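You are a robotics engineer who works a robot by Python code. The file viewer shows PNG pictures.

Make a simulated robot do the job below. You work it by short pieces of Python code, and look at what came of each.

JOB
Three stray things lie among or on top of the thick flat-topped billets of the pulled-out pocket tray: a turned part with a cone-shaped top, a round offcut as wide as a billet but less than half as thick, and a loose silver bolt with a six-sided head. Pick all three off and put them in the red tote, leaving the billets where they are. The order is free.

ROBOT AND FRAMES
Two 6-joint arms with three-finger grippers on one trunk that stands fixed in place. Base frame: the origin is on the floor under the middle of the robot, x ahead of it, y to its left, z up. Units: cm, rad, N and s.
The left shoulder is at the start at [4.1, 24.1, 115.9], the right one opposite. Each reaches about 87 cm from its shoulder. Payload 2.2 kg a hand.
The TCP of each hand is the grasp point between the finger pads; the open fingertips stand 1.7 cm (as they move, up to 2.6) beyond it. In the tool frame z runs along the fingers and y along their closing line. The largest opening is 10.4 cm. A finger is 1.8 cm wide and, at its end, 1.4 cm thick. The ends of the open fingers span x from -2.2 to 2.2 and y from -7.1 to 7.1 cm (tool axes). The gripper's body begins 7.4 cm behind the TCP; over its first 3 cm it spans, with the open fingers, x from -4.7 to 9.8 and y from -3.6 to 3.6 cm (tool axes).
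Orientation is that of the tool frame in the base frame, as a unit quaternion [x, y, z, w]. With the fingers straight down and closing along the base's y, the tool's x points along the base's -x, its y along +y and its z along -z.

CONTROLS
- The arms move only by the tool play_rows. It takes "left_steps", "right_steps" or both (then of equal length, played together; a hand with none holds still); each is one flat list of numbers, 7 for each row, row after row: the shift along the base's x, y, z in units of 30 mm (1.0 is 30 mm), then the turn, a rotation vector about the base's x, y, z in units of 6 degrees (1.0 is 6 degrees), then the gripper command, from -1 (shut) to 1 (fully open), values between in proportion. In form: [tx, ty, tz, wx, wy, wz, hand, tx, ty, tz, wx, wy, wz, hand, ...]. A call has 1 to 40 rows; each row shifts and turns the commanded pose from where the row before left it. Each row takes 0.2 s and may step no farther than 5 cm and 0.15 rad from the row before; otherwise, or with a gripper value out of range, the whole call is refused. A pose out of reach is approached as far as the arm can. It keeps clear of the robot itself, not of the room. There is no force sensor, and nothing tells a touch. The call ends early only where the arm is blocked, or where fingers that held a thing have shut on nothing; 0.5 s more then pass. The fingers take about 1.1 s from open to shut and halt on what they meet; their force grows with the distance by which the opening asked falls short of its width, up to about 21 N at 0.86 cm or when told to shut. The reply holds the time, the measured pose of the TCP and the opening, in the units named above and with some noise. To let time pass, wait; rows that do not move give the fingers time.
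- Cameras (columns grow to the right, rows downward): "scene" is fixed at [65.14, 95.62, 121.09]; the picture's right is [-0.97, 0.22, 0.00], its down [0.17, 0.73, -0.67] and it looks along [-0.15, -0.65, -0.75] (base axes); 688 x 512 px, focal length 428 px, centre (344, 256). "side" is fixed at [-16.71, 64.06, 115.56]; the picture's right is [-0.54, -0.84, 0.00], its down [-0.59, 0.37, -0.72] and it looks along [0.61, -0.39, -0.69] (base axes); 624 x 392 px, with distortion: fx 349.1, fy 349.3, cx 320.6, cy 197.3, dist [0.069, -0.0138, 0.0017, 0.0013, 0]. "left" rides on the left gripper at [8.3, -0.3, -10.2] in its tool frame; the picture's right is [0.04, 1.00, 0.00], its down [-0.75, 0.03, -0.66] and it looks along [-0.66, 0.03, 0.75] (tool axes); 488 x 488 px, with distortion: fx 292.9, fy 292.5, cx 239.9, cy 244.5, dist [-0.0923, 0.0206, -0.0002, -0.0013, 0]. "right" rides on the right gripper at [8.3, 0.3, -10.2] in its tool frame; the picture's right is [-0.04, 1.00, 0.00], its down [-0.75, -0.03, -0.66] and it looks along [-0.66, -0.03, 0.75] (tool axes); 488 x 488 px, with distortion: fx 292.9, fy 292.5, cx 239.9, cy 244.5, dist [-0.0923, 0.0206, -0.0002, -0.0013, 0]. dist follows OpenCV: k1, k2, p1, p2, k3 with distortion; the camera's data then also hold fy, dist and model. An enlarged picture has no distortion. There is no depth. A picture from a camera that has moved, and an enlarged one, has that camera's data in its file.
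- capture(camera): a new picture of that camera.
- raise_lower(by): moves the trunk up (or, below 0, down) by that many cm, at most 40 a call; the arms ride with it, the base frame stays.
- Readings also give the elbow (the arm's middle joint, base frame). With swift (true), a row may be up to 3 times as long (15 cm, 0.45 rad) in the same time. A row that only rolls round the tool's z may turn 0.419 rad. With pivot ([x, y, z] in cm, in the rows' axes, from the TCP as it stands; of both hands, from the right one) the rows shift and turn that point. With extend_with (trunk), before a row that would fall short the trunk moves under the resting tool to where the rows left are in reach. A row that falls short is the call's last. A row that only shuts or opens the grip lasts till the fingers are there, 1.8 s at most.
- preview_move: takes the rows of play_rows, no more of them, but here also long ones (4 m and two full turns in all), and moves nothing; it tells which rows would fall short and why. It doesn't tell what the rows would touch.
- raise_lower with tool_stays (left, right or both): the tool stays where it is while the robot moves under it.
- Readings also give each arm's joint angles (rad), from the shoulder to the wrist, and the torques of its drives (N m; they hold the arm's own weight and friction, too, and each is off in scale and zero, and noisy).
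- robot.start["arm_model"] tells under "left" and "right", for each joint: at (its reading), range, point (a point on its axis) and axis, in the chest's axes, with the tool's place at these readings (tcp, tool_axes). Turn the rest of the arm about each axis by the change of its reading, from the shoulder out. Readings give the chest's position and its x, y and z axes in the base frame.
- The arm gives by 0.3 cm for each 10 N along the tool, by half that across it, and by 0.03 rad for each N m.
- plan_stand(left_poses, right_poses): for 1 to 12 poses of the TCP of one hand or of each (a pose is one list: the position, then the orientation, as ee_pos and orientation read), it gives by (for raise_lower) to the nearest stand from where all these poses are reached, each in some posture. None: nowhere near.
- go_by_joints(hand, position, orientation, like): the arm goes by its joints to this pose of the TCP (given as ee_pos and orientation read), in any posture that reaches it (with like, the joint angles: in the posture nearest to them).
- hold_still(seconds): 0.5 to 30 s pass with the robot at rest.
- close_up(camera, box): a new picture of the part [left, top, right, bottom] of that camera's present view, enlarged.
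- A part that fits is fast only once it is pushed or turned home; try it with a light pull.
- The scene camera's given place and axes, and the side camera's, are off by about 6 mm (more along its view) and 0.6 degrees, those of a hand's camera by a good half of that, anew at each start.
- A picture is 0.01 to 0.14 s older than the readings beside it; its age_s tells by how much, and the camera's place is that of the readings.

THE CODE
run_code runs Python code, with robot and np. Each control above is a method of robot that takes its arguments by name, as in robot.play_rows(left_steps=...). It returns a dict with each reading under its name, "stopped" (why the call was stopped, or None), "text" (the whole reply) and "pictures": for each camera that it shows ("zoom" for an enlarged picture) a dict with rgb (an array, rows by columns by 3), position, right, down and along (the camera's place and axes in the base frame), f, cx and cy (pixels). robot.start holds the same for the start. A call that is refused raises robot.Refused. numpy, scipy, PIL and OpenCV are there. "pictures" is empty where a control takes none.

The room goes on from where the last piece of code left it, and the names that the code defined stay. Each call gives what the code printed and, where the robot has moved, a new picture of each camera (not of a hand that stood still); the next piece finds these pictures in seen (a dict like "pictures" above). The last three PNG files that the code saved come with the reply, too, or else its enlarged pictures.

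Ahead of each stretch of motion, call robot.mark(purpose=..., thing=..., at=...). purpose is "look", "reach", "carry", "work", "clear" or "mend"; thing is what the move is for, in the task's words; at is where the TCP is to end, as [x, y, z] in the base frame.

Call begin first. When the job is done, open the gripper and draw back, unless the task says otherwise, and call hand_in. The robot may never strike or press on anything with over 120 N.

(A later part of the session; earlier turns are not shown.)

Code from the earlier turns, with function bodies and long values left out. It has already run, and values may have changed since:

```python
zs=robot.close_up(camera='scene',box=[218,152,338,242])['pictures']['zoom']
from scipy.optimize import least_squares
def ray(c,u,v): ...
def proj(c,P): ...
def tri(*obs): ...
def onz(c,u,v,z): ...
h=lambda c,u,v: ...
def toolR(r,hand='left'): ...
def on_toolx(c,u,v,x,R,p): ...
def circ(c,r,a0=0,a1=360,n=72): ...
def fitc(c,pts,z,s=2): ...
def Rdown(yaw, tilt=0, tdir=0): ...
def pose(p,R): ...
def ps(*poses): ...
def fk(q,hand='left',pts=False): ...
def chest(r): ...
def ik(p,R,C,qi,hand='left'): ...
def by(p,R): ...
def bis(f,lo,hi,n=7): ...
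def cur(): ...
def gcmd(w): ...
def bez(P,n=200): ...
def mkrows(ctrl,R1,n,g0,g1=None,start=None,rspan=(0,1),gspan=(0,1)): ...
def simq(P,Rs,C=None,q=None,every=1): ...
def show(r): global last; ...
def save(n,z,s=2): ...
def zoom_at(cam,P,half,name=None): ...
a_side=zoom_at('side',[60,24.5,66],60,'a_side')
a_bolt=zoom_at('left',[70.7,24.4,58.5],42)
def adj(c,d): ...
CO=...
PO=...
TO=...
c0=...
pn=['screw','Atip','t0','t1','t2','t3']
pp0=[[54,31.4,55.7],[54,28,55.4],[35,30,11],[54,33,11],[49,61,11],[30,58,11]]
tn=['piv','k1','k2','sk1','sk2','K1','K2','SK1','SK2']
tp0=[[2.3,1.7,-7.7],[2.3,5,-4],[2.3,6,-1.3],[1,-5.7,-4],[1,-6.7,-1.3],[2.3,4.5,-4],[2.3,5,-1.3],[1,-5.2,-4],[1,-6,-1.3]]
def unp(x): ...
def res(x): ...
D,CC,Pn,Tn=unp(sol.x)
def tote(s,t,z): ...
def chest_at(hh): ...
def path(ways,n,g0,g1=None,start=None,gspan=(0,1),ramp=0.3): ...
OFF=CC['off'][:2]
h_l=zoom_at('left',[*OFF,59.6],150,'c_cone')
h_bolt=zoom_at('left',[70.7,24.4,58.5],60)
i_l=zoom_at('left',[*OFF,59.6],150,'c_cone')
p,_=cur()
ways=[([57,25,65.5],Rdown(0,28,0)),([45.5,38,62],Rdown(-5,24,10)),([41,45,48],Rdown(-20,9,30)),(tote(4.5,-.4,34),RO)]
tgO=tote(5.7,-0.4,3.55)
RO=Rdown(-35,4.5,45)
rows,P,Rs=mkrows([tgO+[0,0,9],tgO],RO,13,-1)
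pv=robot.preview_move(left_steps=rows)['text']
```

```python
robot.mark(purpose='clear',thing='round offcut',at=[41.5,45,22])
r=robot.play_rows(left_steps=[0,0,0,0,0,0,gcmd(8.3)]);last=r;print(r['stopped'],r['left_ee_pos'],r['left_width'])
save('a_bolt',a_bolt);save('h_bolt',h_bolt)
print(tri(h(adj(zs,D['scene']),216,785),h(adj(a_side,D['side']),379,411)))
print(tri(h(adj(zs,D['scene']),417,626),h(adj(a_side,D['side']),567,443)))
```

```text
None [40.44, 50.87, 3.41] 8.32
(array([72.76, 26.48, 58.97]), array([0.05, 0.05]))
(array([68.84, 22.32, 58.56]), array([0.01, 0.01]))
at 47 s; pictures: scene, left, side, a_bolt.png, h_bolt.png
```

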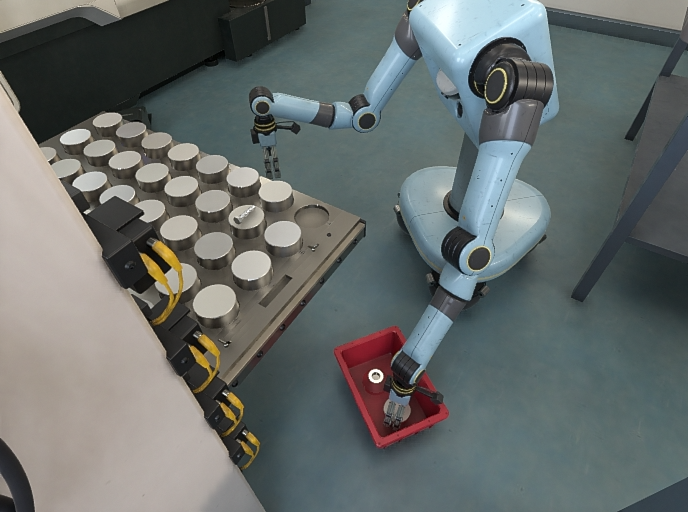

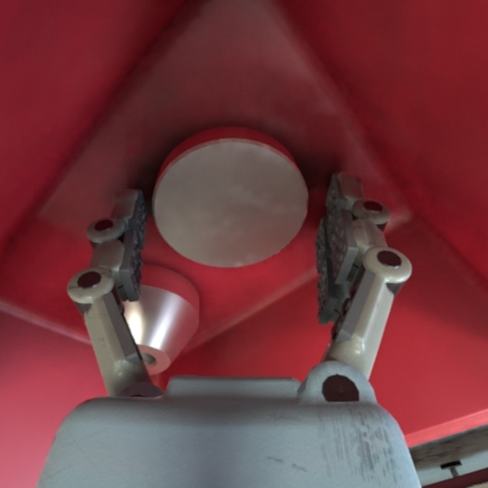

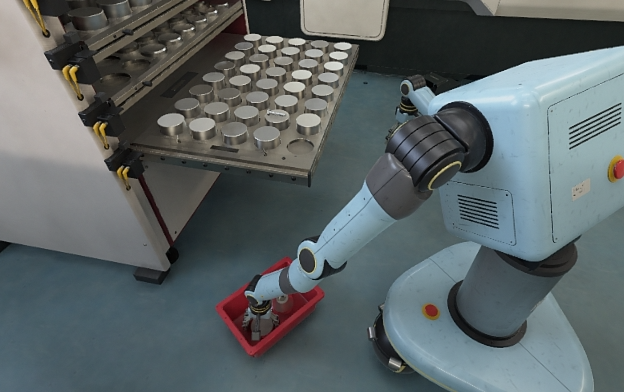

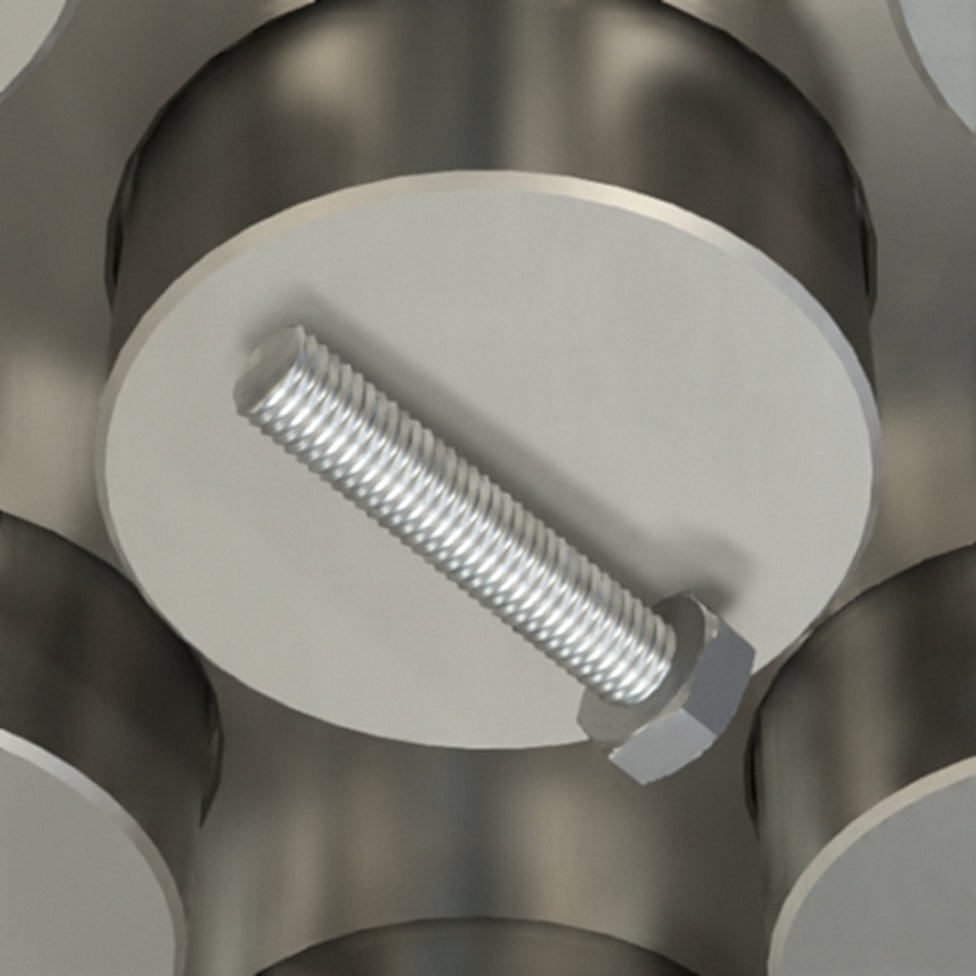

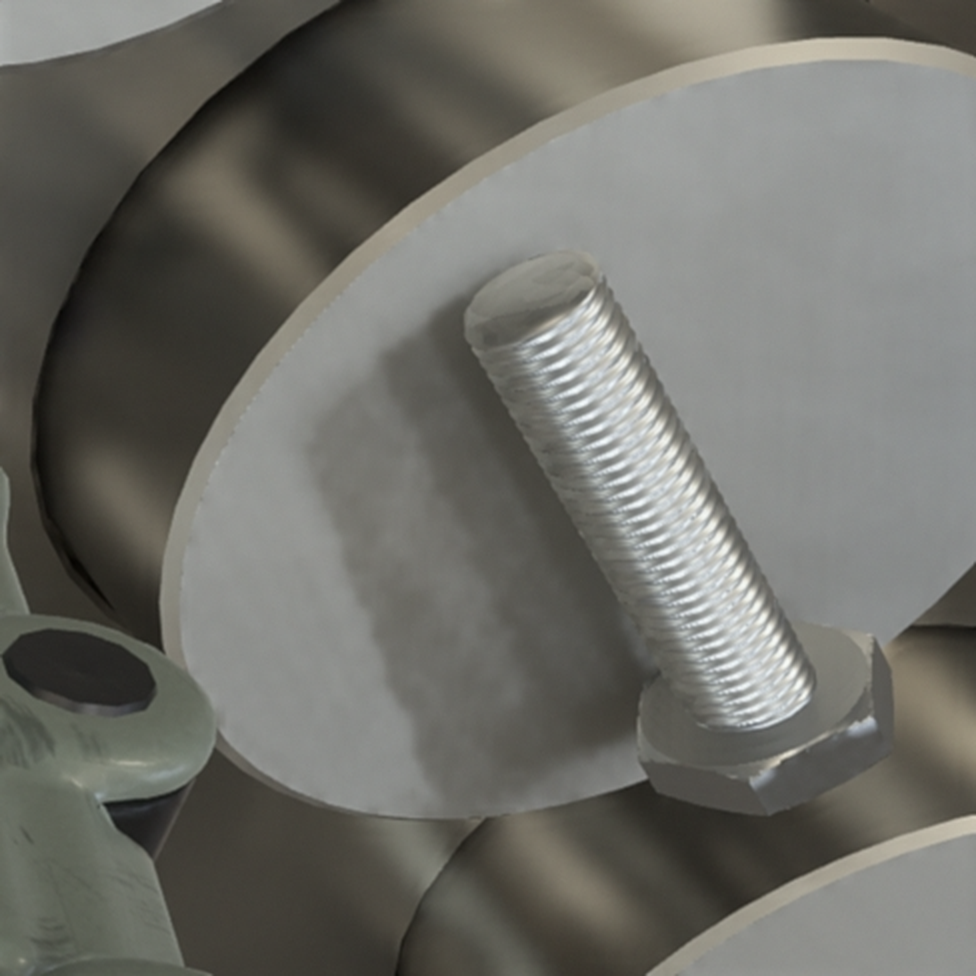

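```python
p,R=cur()
rows,P,Rs=mkrows([p+[0,0,8],[41.2,46,15],[41.2,45,22]],Rdown(-15),9,gcmd(8.3),rspan=(.3,1))
r=robot.play_rows(left_steps=rows);last=r;print(r['stopped'],r['left_ee_pos'])
BT=np.array([70.25,24.3,60.8]);RBo=Rdown(46.7);GB=gcmd(4.0)
robot.mark(purpose='reach',thing='loose silver bolt',at=[float(x) for x in BT])
show(robot.raise_lower(by=14))
ways=[([42,43.5,48],Rdown(-3,10,10)),([46,39,61],Rdown(12,27,10)),([57,31,65],Rdown(28,27,5)),([BT[0],BT[1],63.8],RBo)]
rows,P,Rs=path(ways,22,gcmd(8.3),GB,gspan=(.1,.8))
q=simq(P,Rs,every=2)
print(robot.preview_move(left_steps=rows)['text'])
k_tote=zoom_at('left',tote(0,0,1),130,'f_full')
```

```text
None [41.23, 44.97, 21.96]
time_s: 51.6
left_ee_pos: [41.18, 44.92, 35.93]
left_orientation: [0.131, 0.991, -0.003, 0.002]
left_width: 8.32
left_joint angles: [0.22, 0.539, 0.0, 1.459, 0.552, -1.408, -0.321]
left_joint torques: [10.6, 16.66, -0.01, 4.28, -0.06, -0.17, -0.1]
left_elbow: [10.83, 41.64, 64.23]
right_ee_pos: [62.96, -24.05, 51.01]
right_orientation: [0.0, 1.0, 0.0, -0.003]
right_width: 10.42
right_joint angles: [0.895, -0.002, 0.0, 1.192, -0.003, -1.808, 0.0]
right_joint torques: [18.25, -1.27, 0.29, 8.71, 0.2, 0.03, 0.11]
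right_elbow: [31.4, -23.95, 68.23]
trunk travel left (down, up): [-14.0, 60.1]
chest position: [7.32, 0.11, 94.83]
chest axes: [[0.96, 0.0, -0.28], [0.0, 1.0, -0.0001], [0.28, 0.0001, 0.96]]
max step 3.5586359138182417 0.10694257130566061
[41.18 44.92 35.93] [ 0.22  0.54  1.46  0.55 -1.41 -0.32] 0.0 elbow [10.37 41.75 64.68]
[41.2  44.84 37.58] [ 0.19  0.57  1.53  0.57 -1.43 -0.26] 0.0 elbow [ 9.64 42.6  65.18]
[41.43 44.41 42.11] [ 0.13  0.65  1.71  0.62 -1.45 -0.07] 0.0 elbow [ 8.13 45.04 66.88]
[42.04 43.44 48.35] [ 0.07  0.79  1.93  0.7  -1.45  0.21] 0.0 elbow [ 7.03 48.66 70.13]
[43.23 41.93 54.63] [ 0.01  0.97  2.13  0.72 -1.36  0.53] 0.0 elbow [ 6.8  52.46 74.73]
[45.47 39.53 60.32] [ 0.08  0.98  2.26  0.66 -1.41  0.75] 0.0 elbow [ 8.24 52.71 74.97]
[50.16 35.63 63.48] [ 0.37  0.61  2.21  0.51 -1.75  0.66] 0.0 elbow [14.64 43.91 66.57]
[55.88 31.69 64.94] [ 0.58  0.31  2.07  0.28 -1.87  0.59] 0.0 elbow [21.67 34.72 63.96]
[61.69 28.31 64.95] [ 0.78  0.1   1.81  0.06 -1.91  0.6 ] 0.0 elbow [28.04 27.74 65.68]
[66.31 25.96 64.59] [ 0.99  0.03  1.45 -0.01 -1.95  0.7 ] 0.0 elbow [33.91 25.13 70.32]
[69.24 24.69 64.06] [ 1.18  0.01  1.09 -0.   -1.93  0.78] 0.0 elbow [37.86 24.41 75.19]
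[70.25 24.3  63.8 ] [ 1.26  0.    0.93  0.   -1.9   0.81] 0.0 elbow [39.32 24.26 77.57]
every row is in reach
at 52 s; pictures: scene, right, left, side, f_full.png
```

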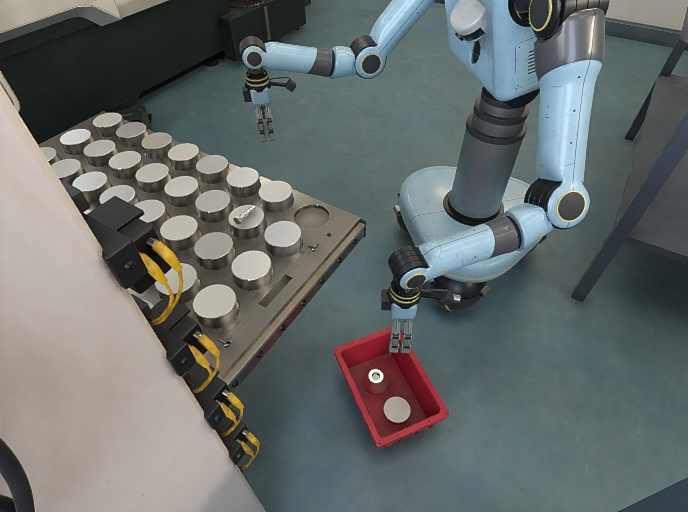

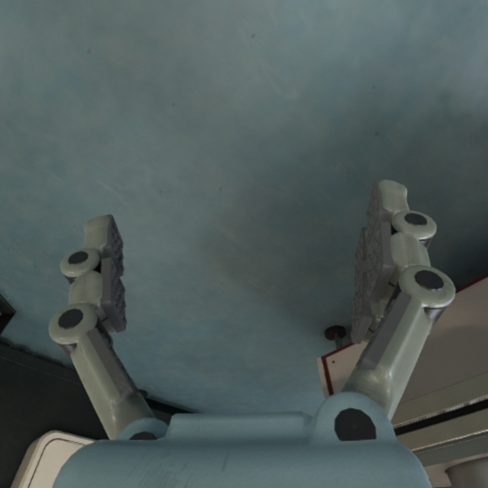

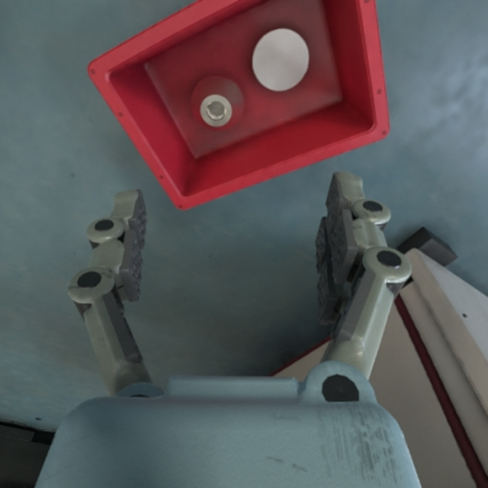

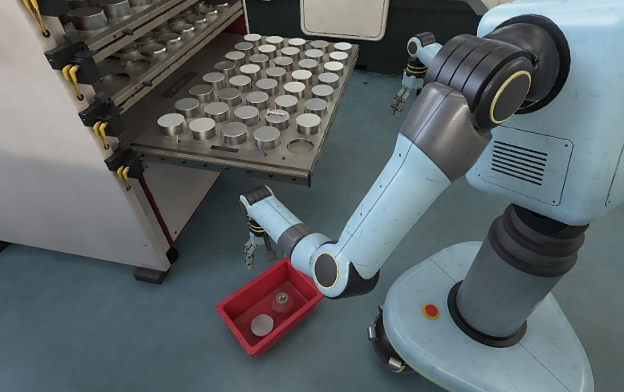

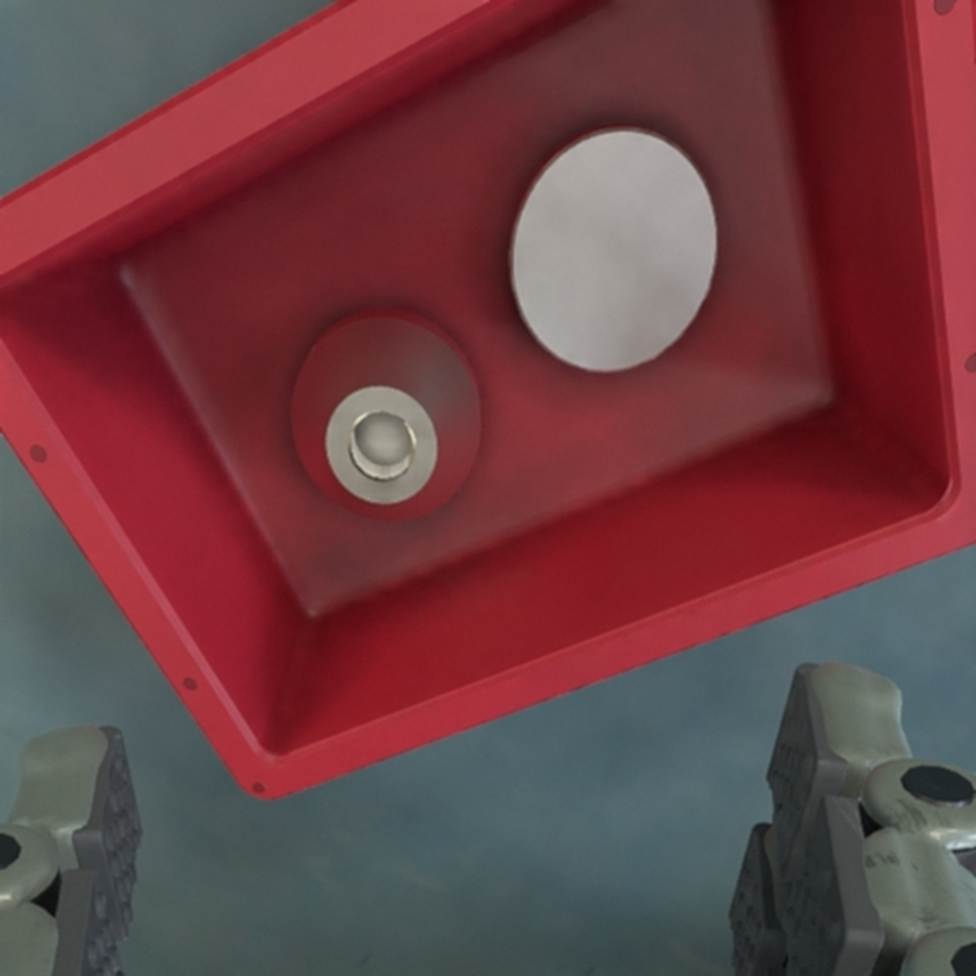

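```python
show(robot.play_rows(left_steps=rows))
rK=last
k_l=zoom_at('left',[70.5,24.1,59.5],90,'c_cone')
k_side=zoom_at('side',[70.5,24.1,60],52,'c_side')
k_scene=zoom_at('scene',[70.5,24.1,60],57,'c_scene')
print(proj(adj(k_l,D['left']),np.array([[68.84,22.32,58.56],[72.76,26.48,58.97]]))*2)
```

```text
time_s: 56.5
left_ee_pos: [70.45, 24.38, 63.96]
left_orientation: [-0.397, 0.918, -0.001, -0.002]
left_width: 4.03
left_joint angles: [1.267, 0.007, 0.0, 0.916, 0.009, -1.899, 0.815]
left_joint torques: [25.9, 0.16, 0.34, 6.22, -0.11, -0.1, -0.08]
left_elbow: [39.16, 24.45, 77.84]
right_ee_pos: [62.94, -24.12, 51.1]
right_orientation: [0.0, 1.0, 0.0, -0.002]
right_width: 10.42
right_joint angles: [0.895, -0.002, 0.0, 1.194, -0.003, -1.81, 0.0]
right_joint torques: [18.42, -0.43, 0.28, 8.5, 0.21, 0.08, 0.1]
right_elbow: [31.4, -23.95, 68.23]
left joints allow a turn about the tool's z of: [3.665, -2.094]
trunk travel left (down, up): [-14.0, 60.1]
chest position: [7.33, 0.1, 94.84]
chest axes: [[0.96, 0.0, -0.2801], [0.0, 1.0, 0.0], [0.2801, 0.0, 0.96]]
[[491.59 247.53]
 [475.36 725.42]]
at 56 s; pictures: scene, left, side, c_cone.png, c_side.png, c_scene.png
```

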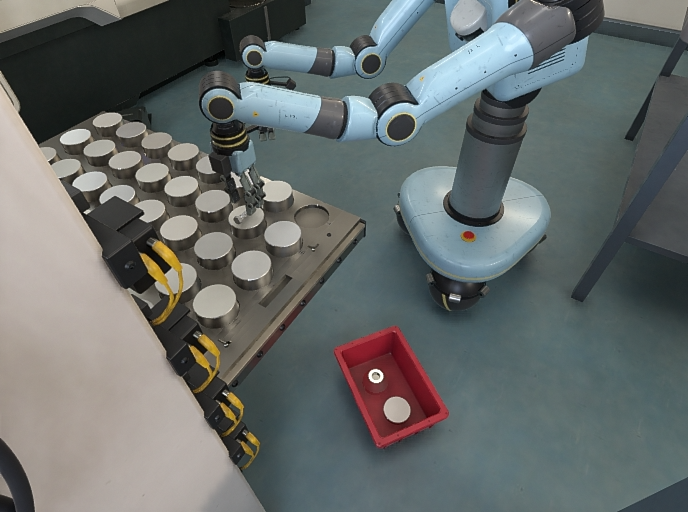

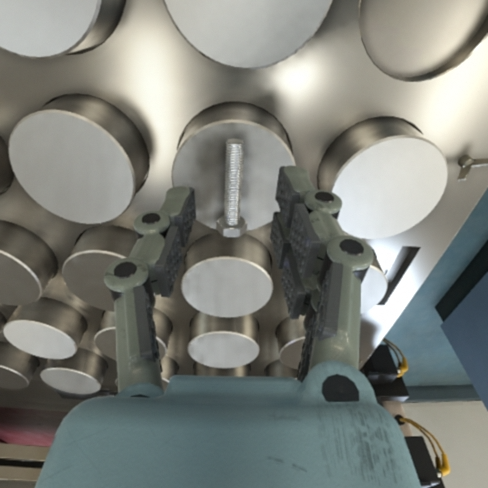

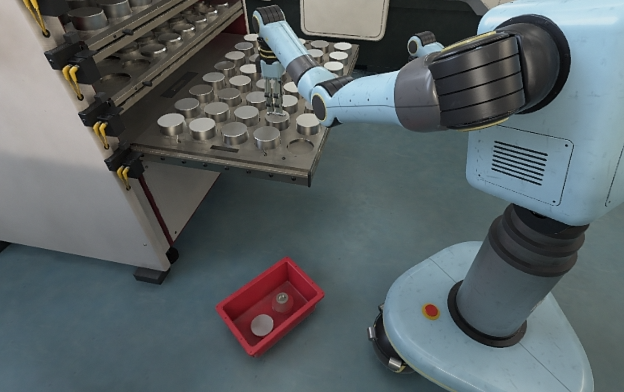

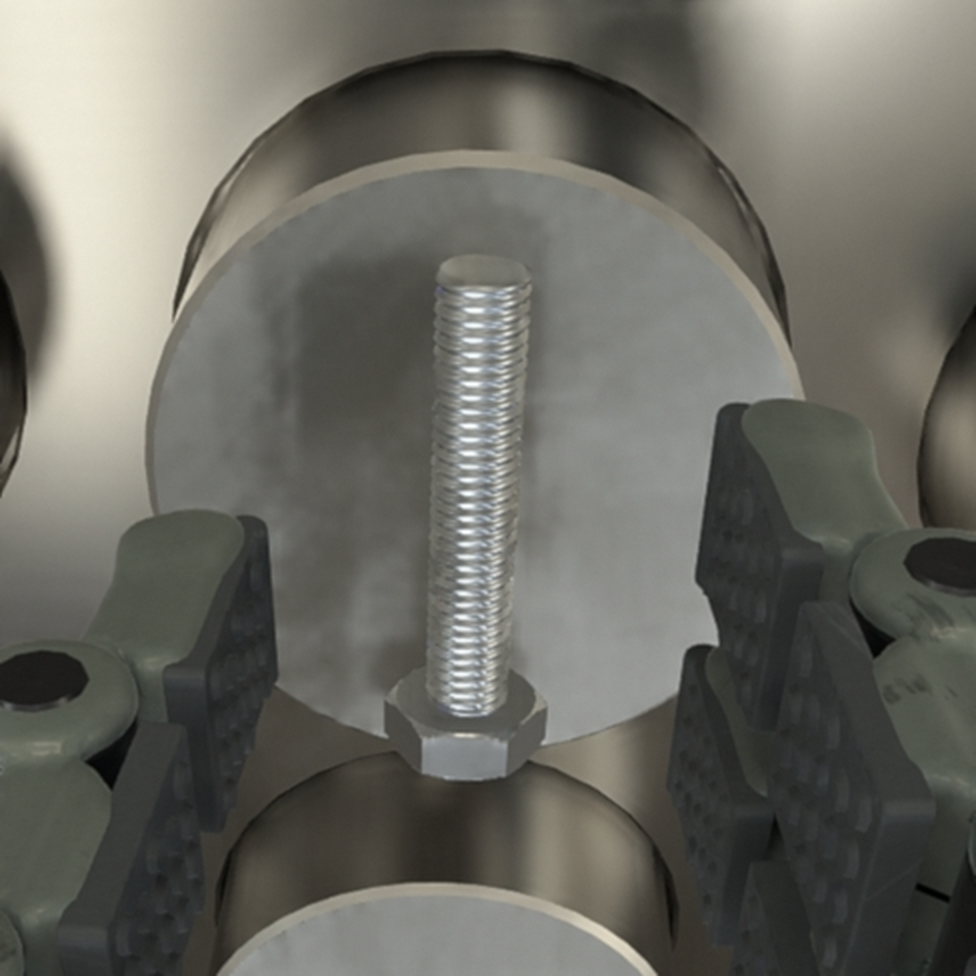

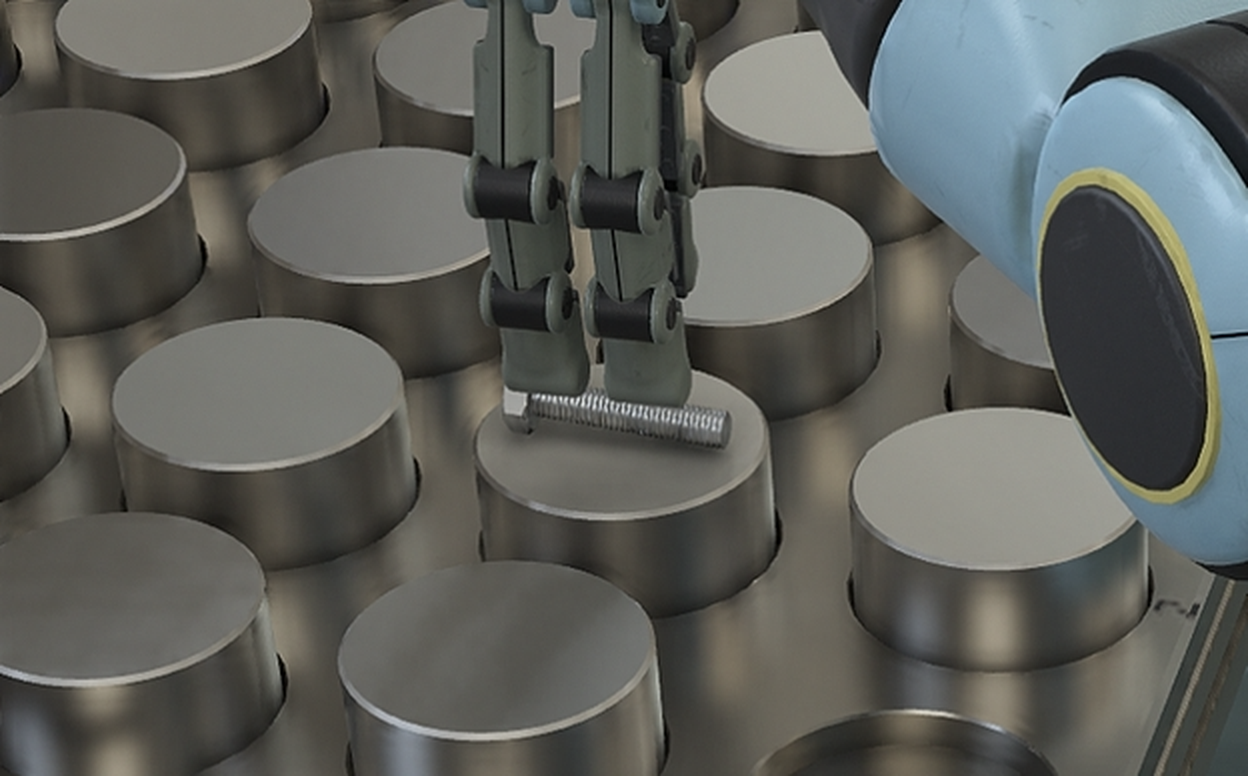

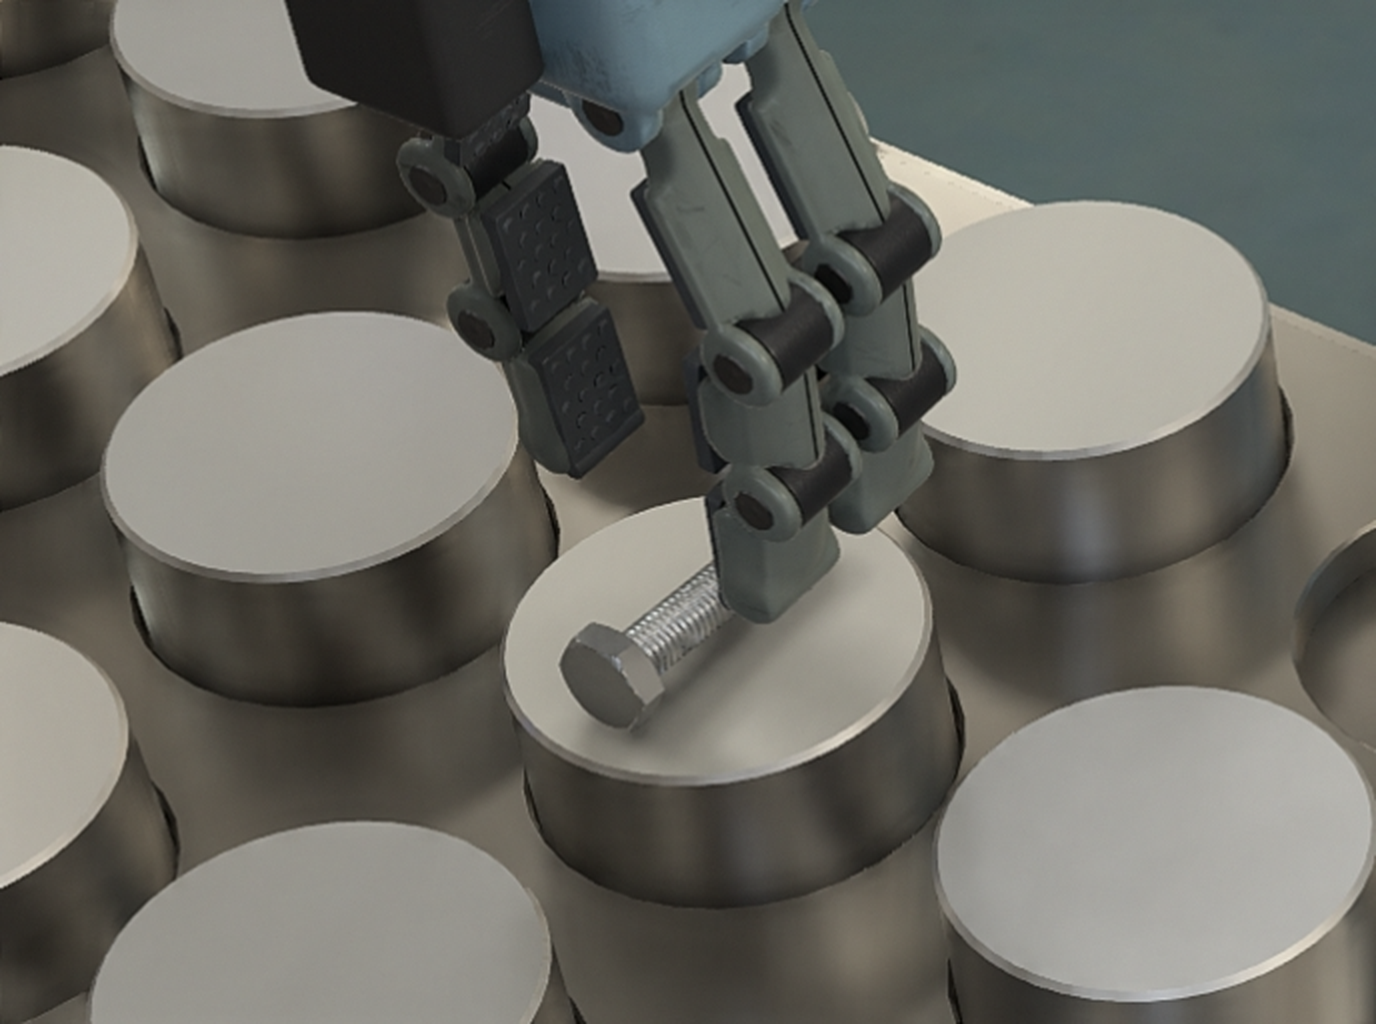

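```python
CO+=[('B2','left',k_l,[(144,445),(480,150),(565,743),(330,718),(790,355)]),('off','left',h_l,[(275,488),(685,490),(485,302),(480,670)]),('off','left',i_l,[(470,279),(470,684)])]
PO+=[('btip','left',k_l,(484,270)),('btip','left',h_bolt,(531,291)),('btip','left',a_bolt,(266,368)),('btip','side',a_side,(567,443))]
pn+=['btip'];pp0+=[[68.84,22.32,58.56]]
TO+=[('Q1','left',seen['left'],(702,492),rK,1),('Q2','left',k_l,(951,565),rK,1),('SQ1','left',seen['left'],(251,539),rK,1),('SQ2','left',k_l,(38,680),rK,1),
('Q1','scene',k_scene,(732,374),rK,-1),('Q2','scene',k_scene,(754,510),rK,-1),('SQ1','scene',k_scene,(427,184),rK,-1),('SQ2','scene',k_scene,(476,329),rK,-1),('piv','scene',k_scene,(603,116),rK,-1),
('Q1','side',k_side,(660,204),rK,1),('Q2','side',k_side,(673,313),rK,1),('SQ1','side',k_side,(690,55),rK,1),('SQ2','side',k_side,(698,169),rK,1)]
tn+=['Q1','Q2','SQ1','SQ2'];tp0+=[[2.3,3.3,-3],[2.3,3,0],[1,-4,-3],[1,-3.5,0]]
sol=least_squares(res,np.r_[np.zeros(18),np.ravel(c0),np.ravel(pp0),np.ravel(tp0)],loss='soft_l1',x_scale='jac')
D,CC,Pn,Tn=unp(sol.x);print(np.sqrt(np.mean(sol.fun**2)),np.abs(sol.fun).max())
for k in D: print(k,D[k][:3],np.degrees(D[k][3:]))
print(CC['B2'],CC['pock'],Pn['btip'],[Tn[k] for k in tn[-4:]])
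RK,pK=toolR(rK);KL=adj(k_l,D['left']);KS=adj(k_scene,D['scene'])
tl=lambda P:RK.T@(P-pK)
P1,e=tri(h(KL,264,520),h(KS,644,420));print('single tip',P1,tl(P1),e)
P1,e=tri(h(KL,278,680),h(KS,578,478));print('single tip2',P1,tl(P1),e)
for uv in ((721,407),(694,578),(686,650),(667,785)): print('double',tl(onz(*h(KL,*uv),P1[2]-.05)))
print('bolt tip',tl(onz(*h(KL,484,270),58.55)),'under head',tl(onz(*h(KL,467,694),58.9)))
print('billet rim',fitc(KL,[(144,445),(480,150),(565,743),(330,718),(790,355)],58.0))
```

```text
0.8014248512584696 4.400445942122717
scene [-0.03  0.5   0.72] [ 0.47 -0.22  0.26]
side [-0.13  0.01 -0.48] [-0.25  0.03 -0.67]
left [ 0.37  0.09 -0.01] [ 0.32 -0.07  0.2 ]
[70.74 24.7  58.17  3.82] [56.71 24.53 55.27  3.98] [68.77 22.62 58.82] [array([ 2.36,  3.86, -3.14]), array([ 2.35,  3.62, -0.14]), array([ 1.  , -3.67, -3.11]), array([ 1.04, -3.44, -0.14])]
single tip [71.3  22.36 61.29] [ 0.88 -2.01  2.68] [0.02 0.02]
single tip2 [72.52 23.71 61.33] [-0.94 -1.97  2.63] [0.02 0.02]
double [2.2  2.19 2.69]
double [0.41 2.15 2.69]
double [-0.43  2.17  2.68]
double [-2.2   2.17  2.67]
bolt tip [2.3  0.02 5.42] under head [-2.8  -0.04  5.05]
billet rim (array([70.8 , 24.77,  3.86]), np.float64(0.015531975135870013))
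at 56 s; pictures: none, as the robot has not moved
```

```python
BT=pK+RK@np.array([-.03,-.09,0]);BT[2]=60.9
robot.mark(purpose='reach',thing='loose silver bolt',at=[float(x) for x in BT])
rows,P,Rs=mkrows([BT],RBo,5,GB,gcmd(3.0))
r=robot.play_rows(left_steps=rows);last=r;print(r['stopped'],r['left_ee_pos'],r['left_width'],r['left_joint torques'])
if abs(r['left_ee_pos'][2]-60.9)<.2:
    rr=[]
    for w in (2.4,1.8,1.3): rr+=[0,0,0,0,0,0,gcmd(w)]
    show(robot.play_rows(left_steps=rr+[0,0,0,0,0,0,-1]))
rL=last
l_l=zoom_at('left',[70.5,24.4,59.5],90,'c_cone')
l_side=zoom_at('side',[70.5,24.1,60],52,'c_side')
l_scene=zoom_at('scene',[70.5,24.1,60],57,'c_scene')
```

```text
None [70.53, 24.18, 61.11] 2.86 [22.43, 0.53, -0.31, 4.46, -0.2, 0.15, -0.15]
at 58 s; pictures: scene, left, side, c_cone.png, c_side.png, c_scene.png
```

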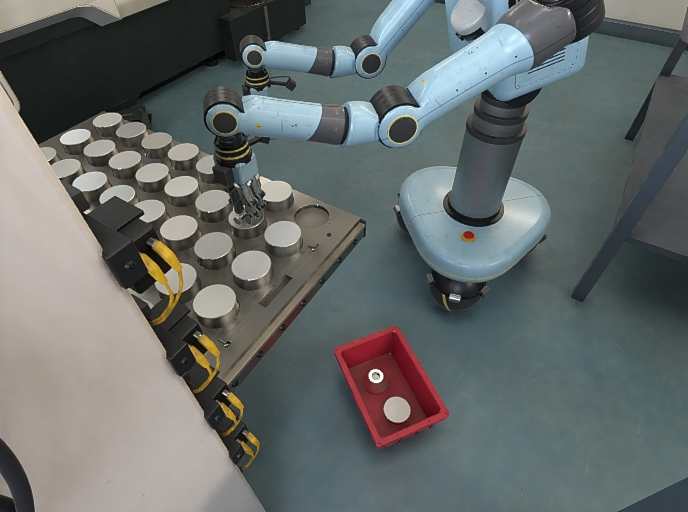

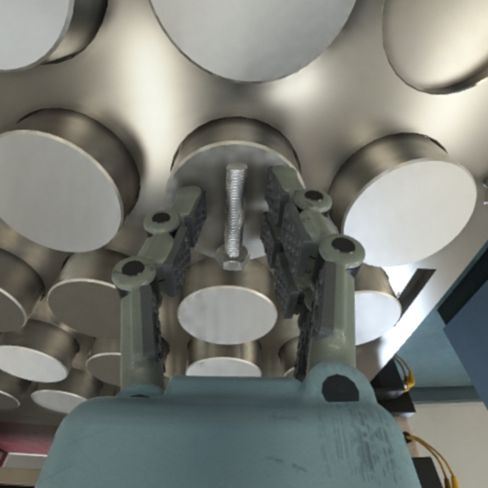

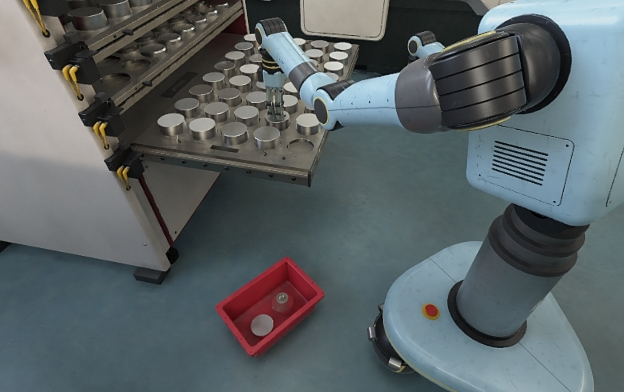

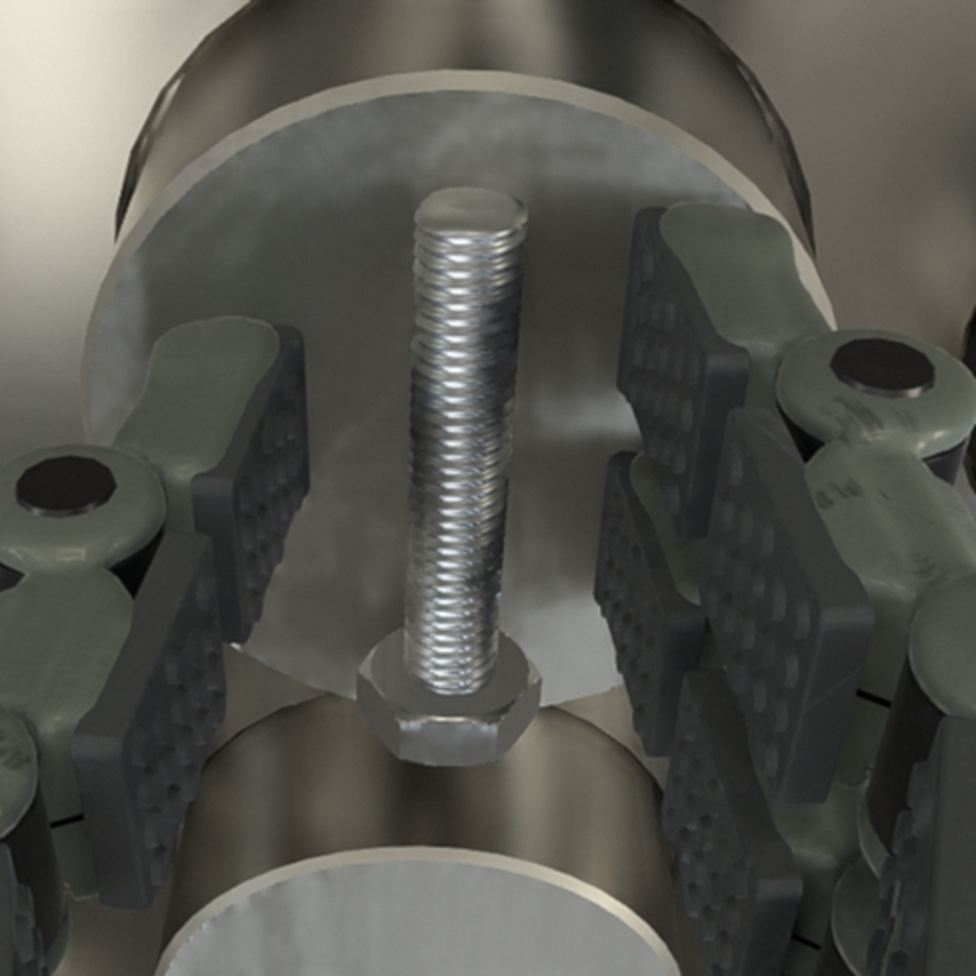

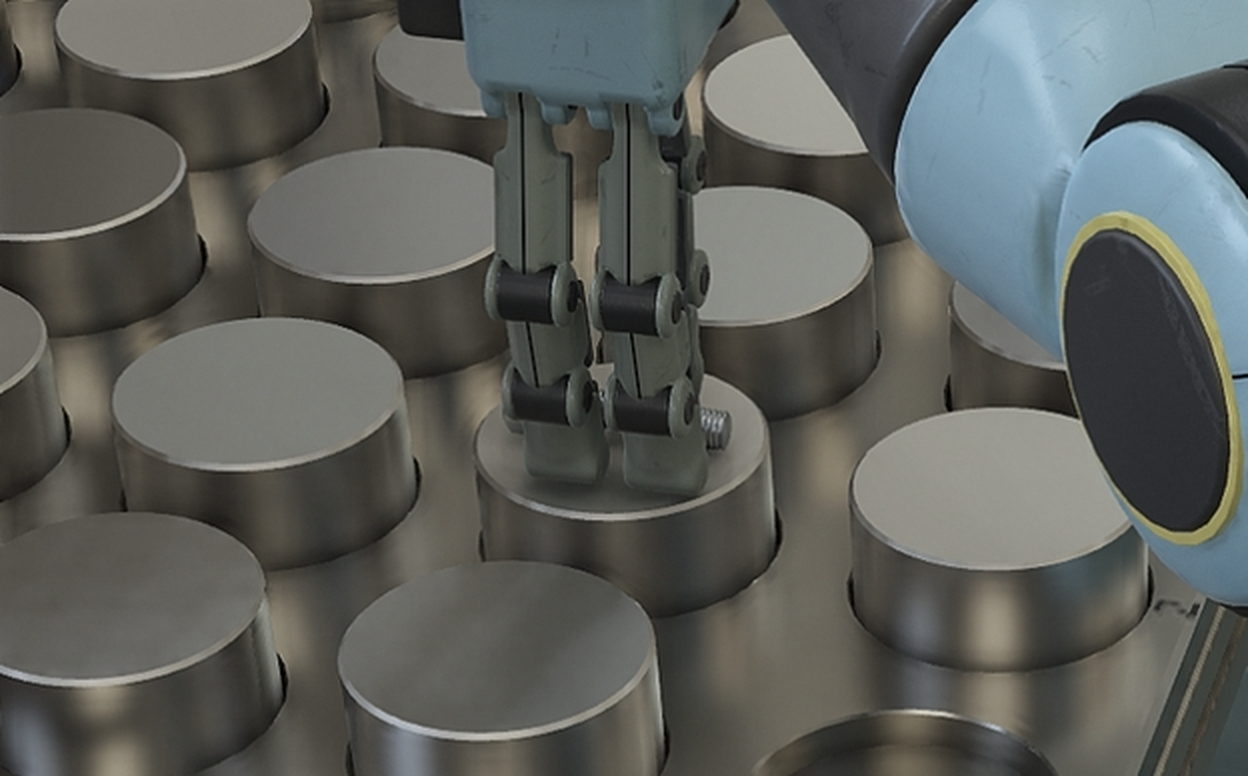

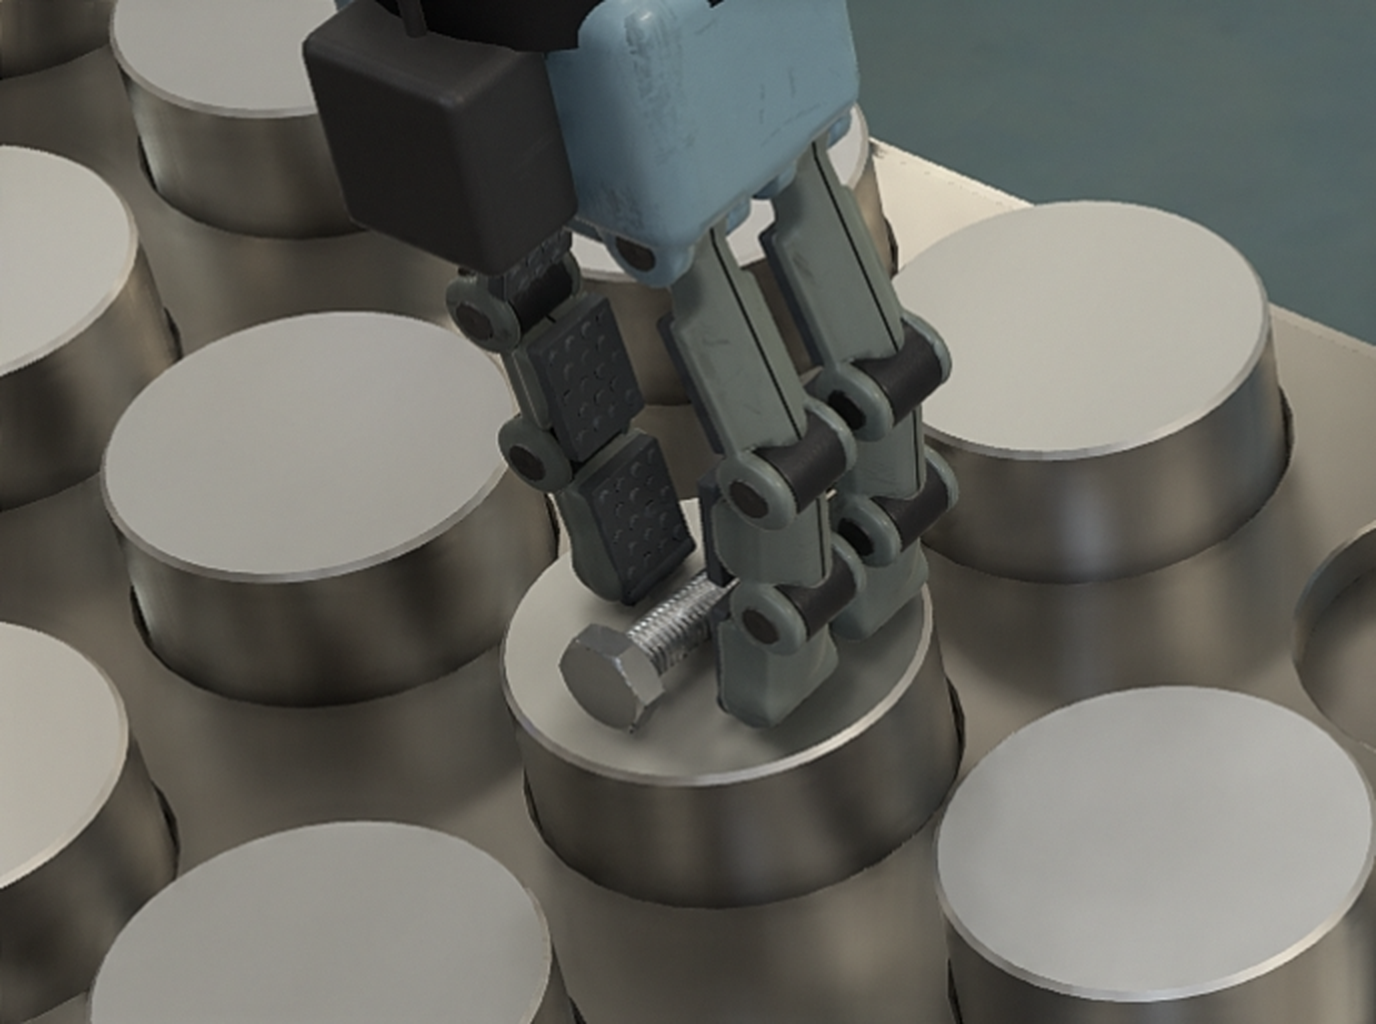

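```python
rr=[]
for w in (2.3,1.8,1.3): rr+=[0,0,0,0,0,0,gcmd(w)]
show(robot.play_rows(left_steps=rr+[0,0,0,0,0,0,-1]))
rL=last
l_l=zoom_at('left',[70.5,24.4,59.5],90,'c_cone')
l_scene=zoom_at('scene',[70.5,24.1,60],57,'c_scene')
```

```text
time_s: 59.4
left_ee_pos: [70.52, 24.22, 61.06]
left_orientation: [-0.395, 0.919, 0.001, 0.001]
left_width: 1.0
left_joint angles: [1.244, 0.003, 0.0, 0.866, 0.002, -1.827, 0.812]
left_joint torques: [23.48, -0.02, 0.43, 4.73, -0.22, 0.16, -0.14]
left_elbow: [39.45, 24.12, 77.35]
right_ee_pos: [62.92, -24.14, 51.13]
right_orientation: [0.0, 1.0, 0.0, -0.002]
right_width: 10.42
right_joint angles: [0.895, -0.002, 0.0, 1.194, -0.003, -1.81, 0.0]
right_joint torques: [18.39, -1.22, 0.29, 8.64, 0.21, 0.07, 0.11]
right_elbow: [31.4, -23.95, 68.23]
left joints allow a turn about the tool's z of: [3.665, -2.094]
trunk travel left (down, up): [-14.0, 60.1]
chest position: [7.31, -0.04, 94.89]
chest axes: [[0.9602, 0.0001, -0.2795], [0.0, 1.0, 0.0002], [0.2795, -0.0002, 0.9602]]
at 59 s; pictures: scene, left, side, c_cone.png, c_scene.png
```

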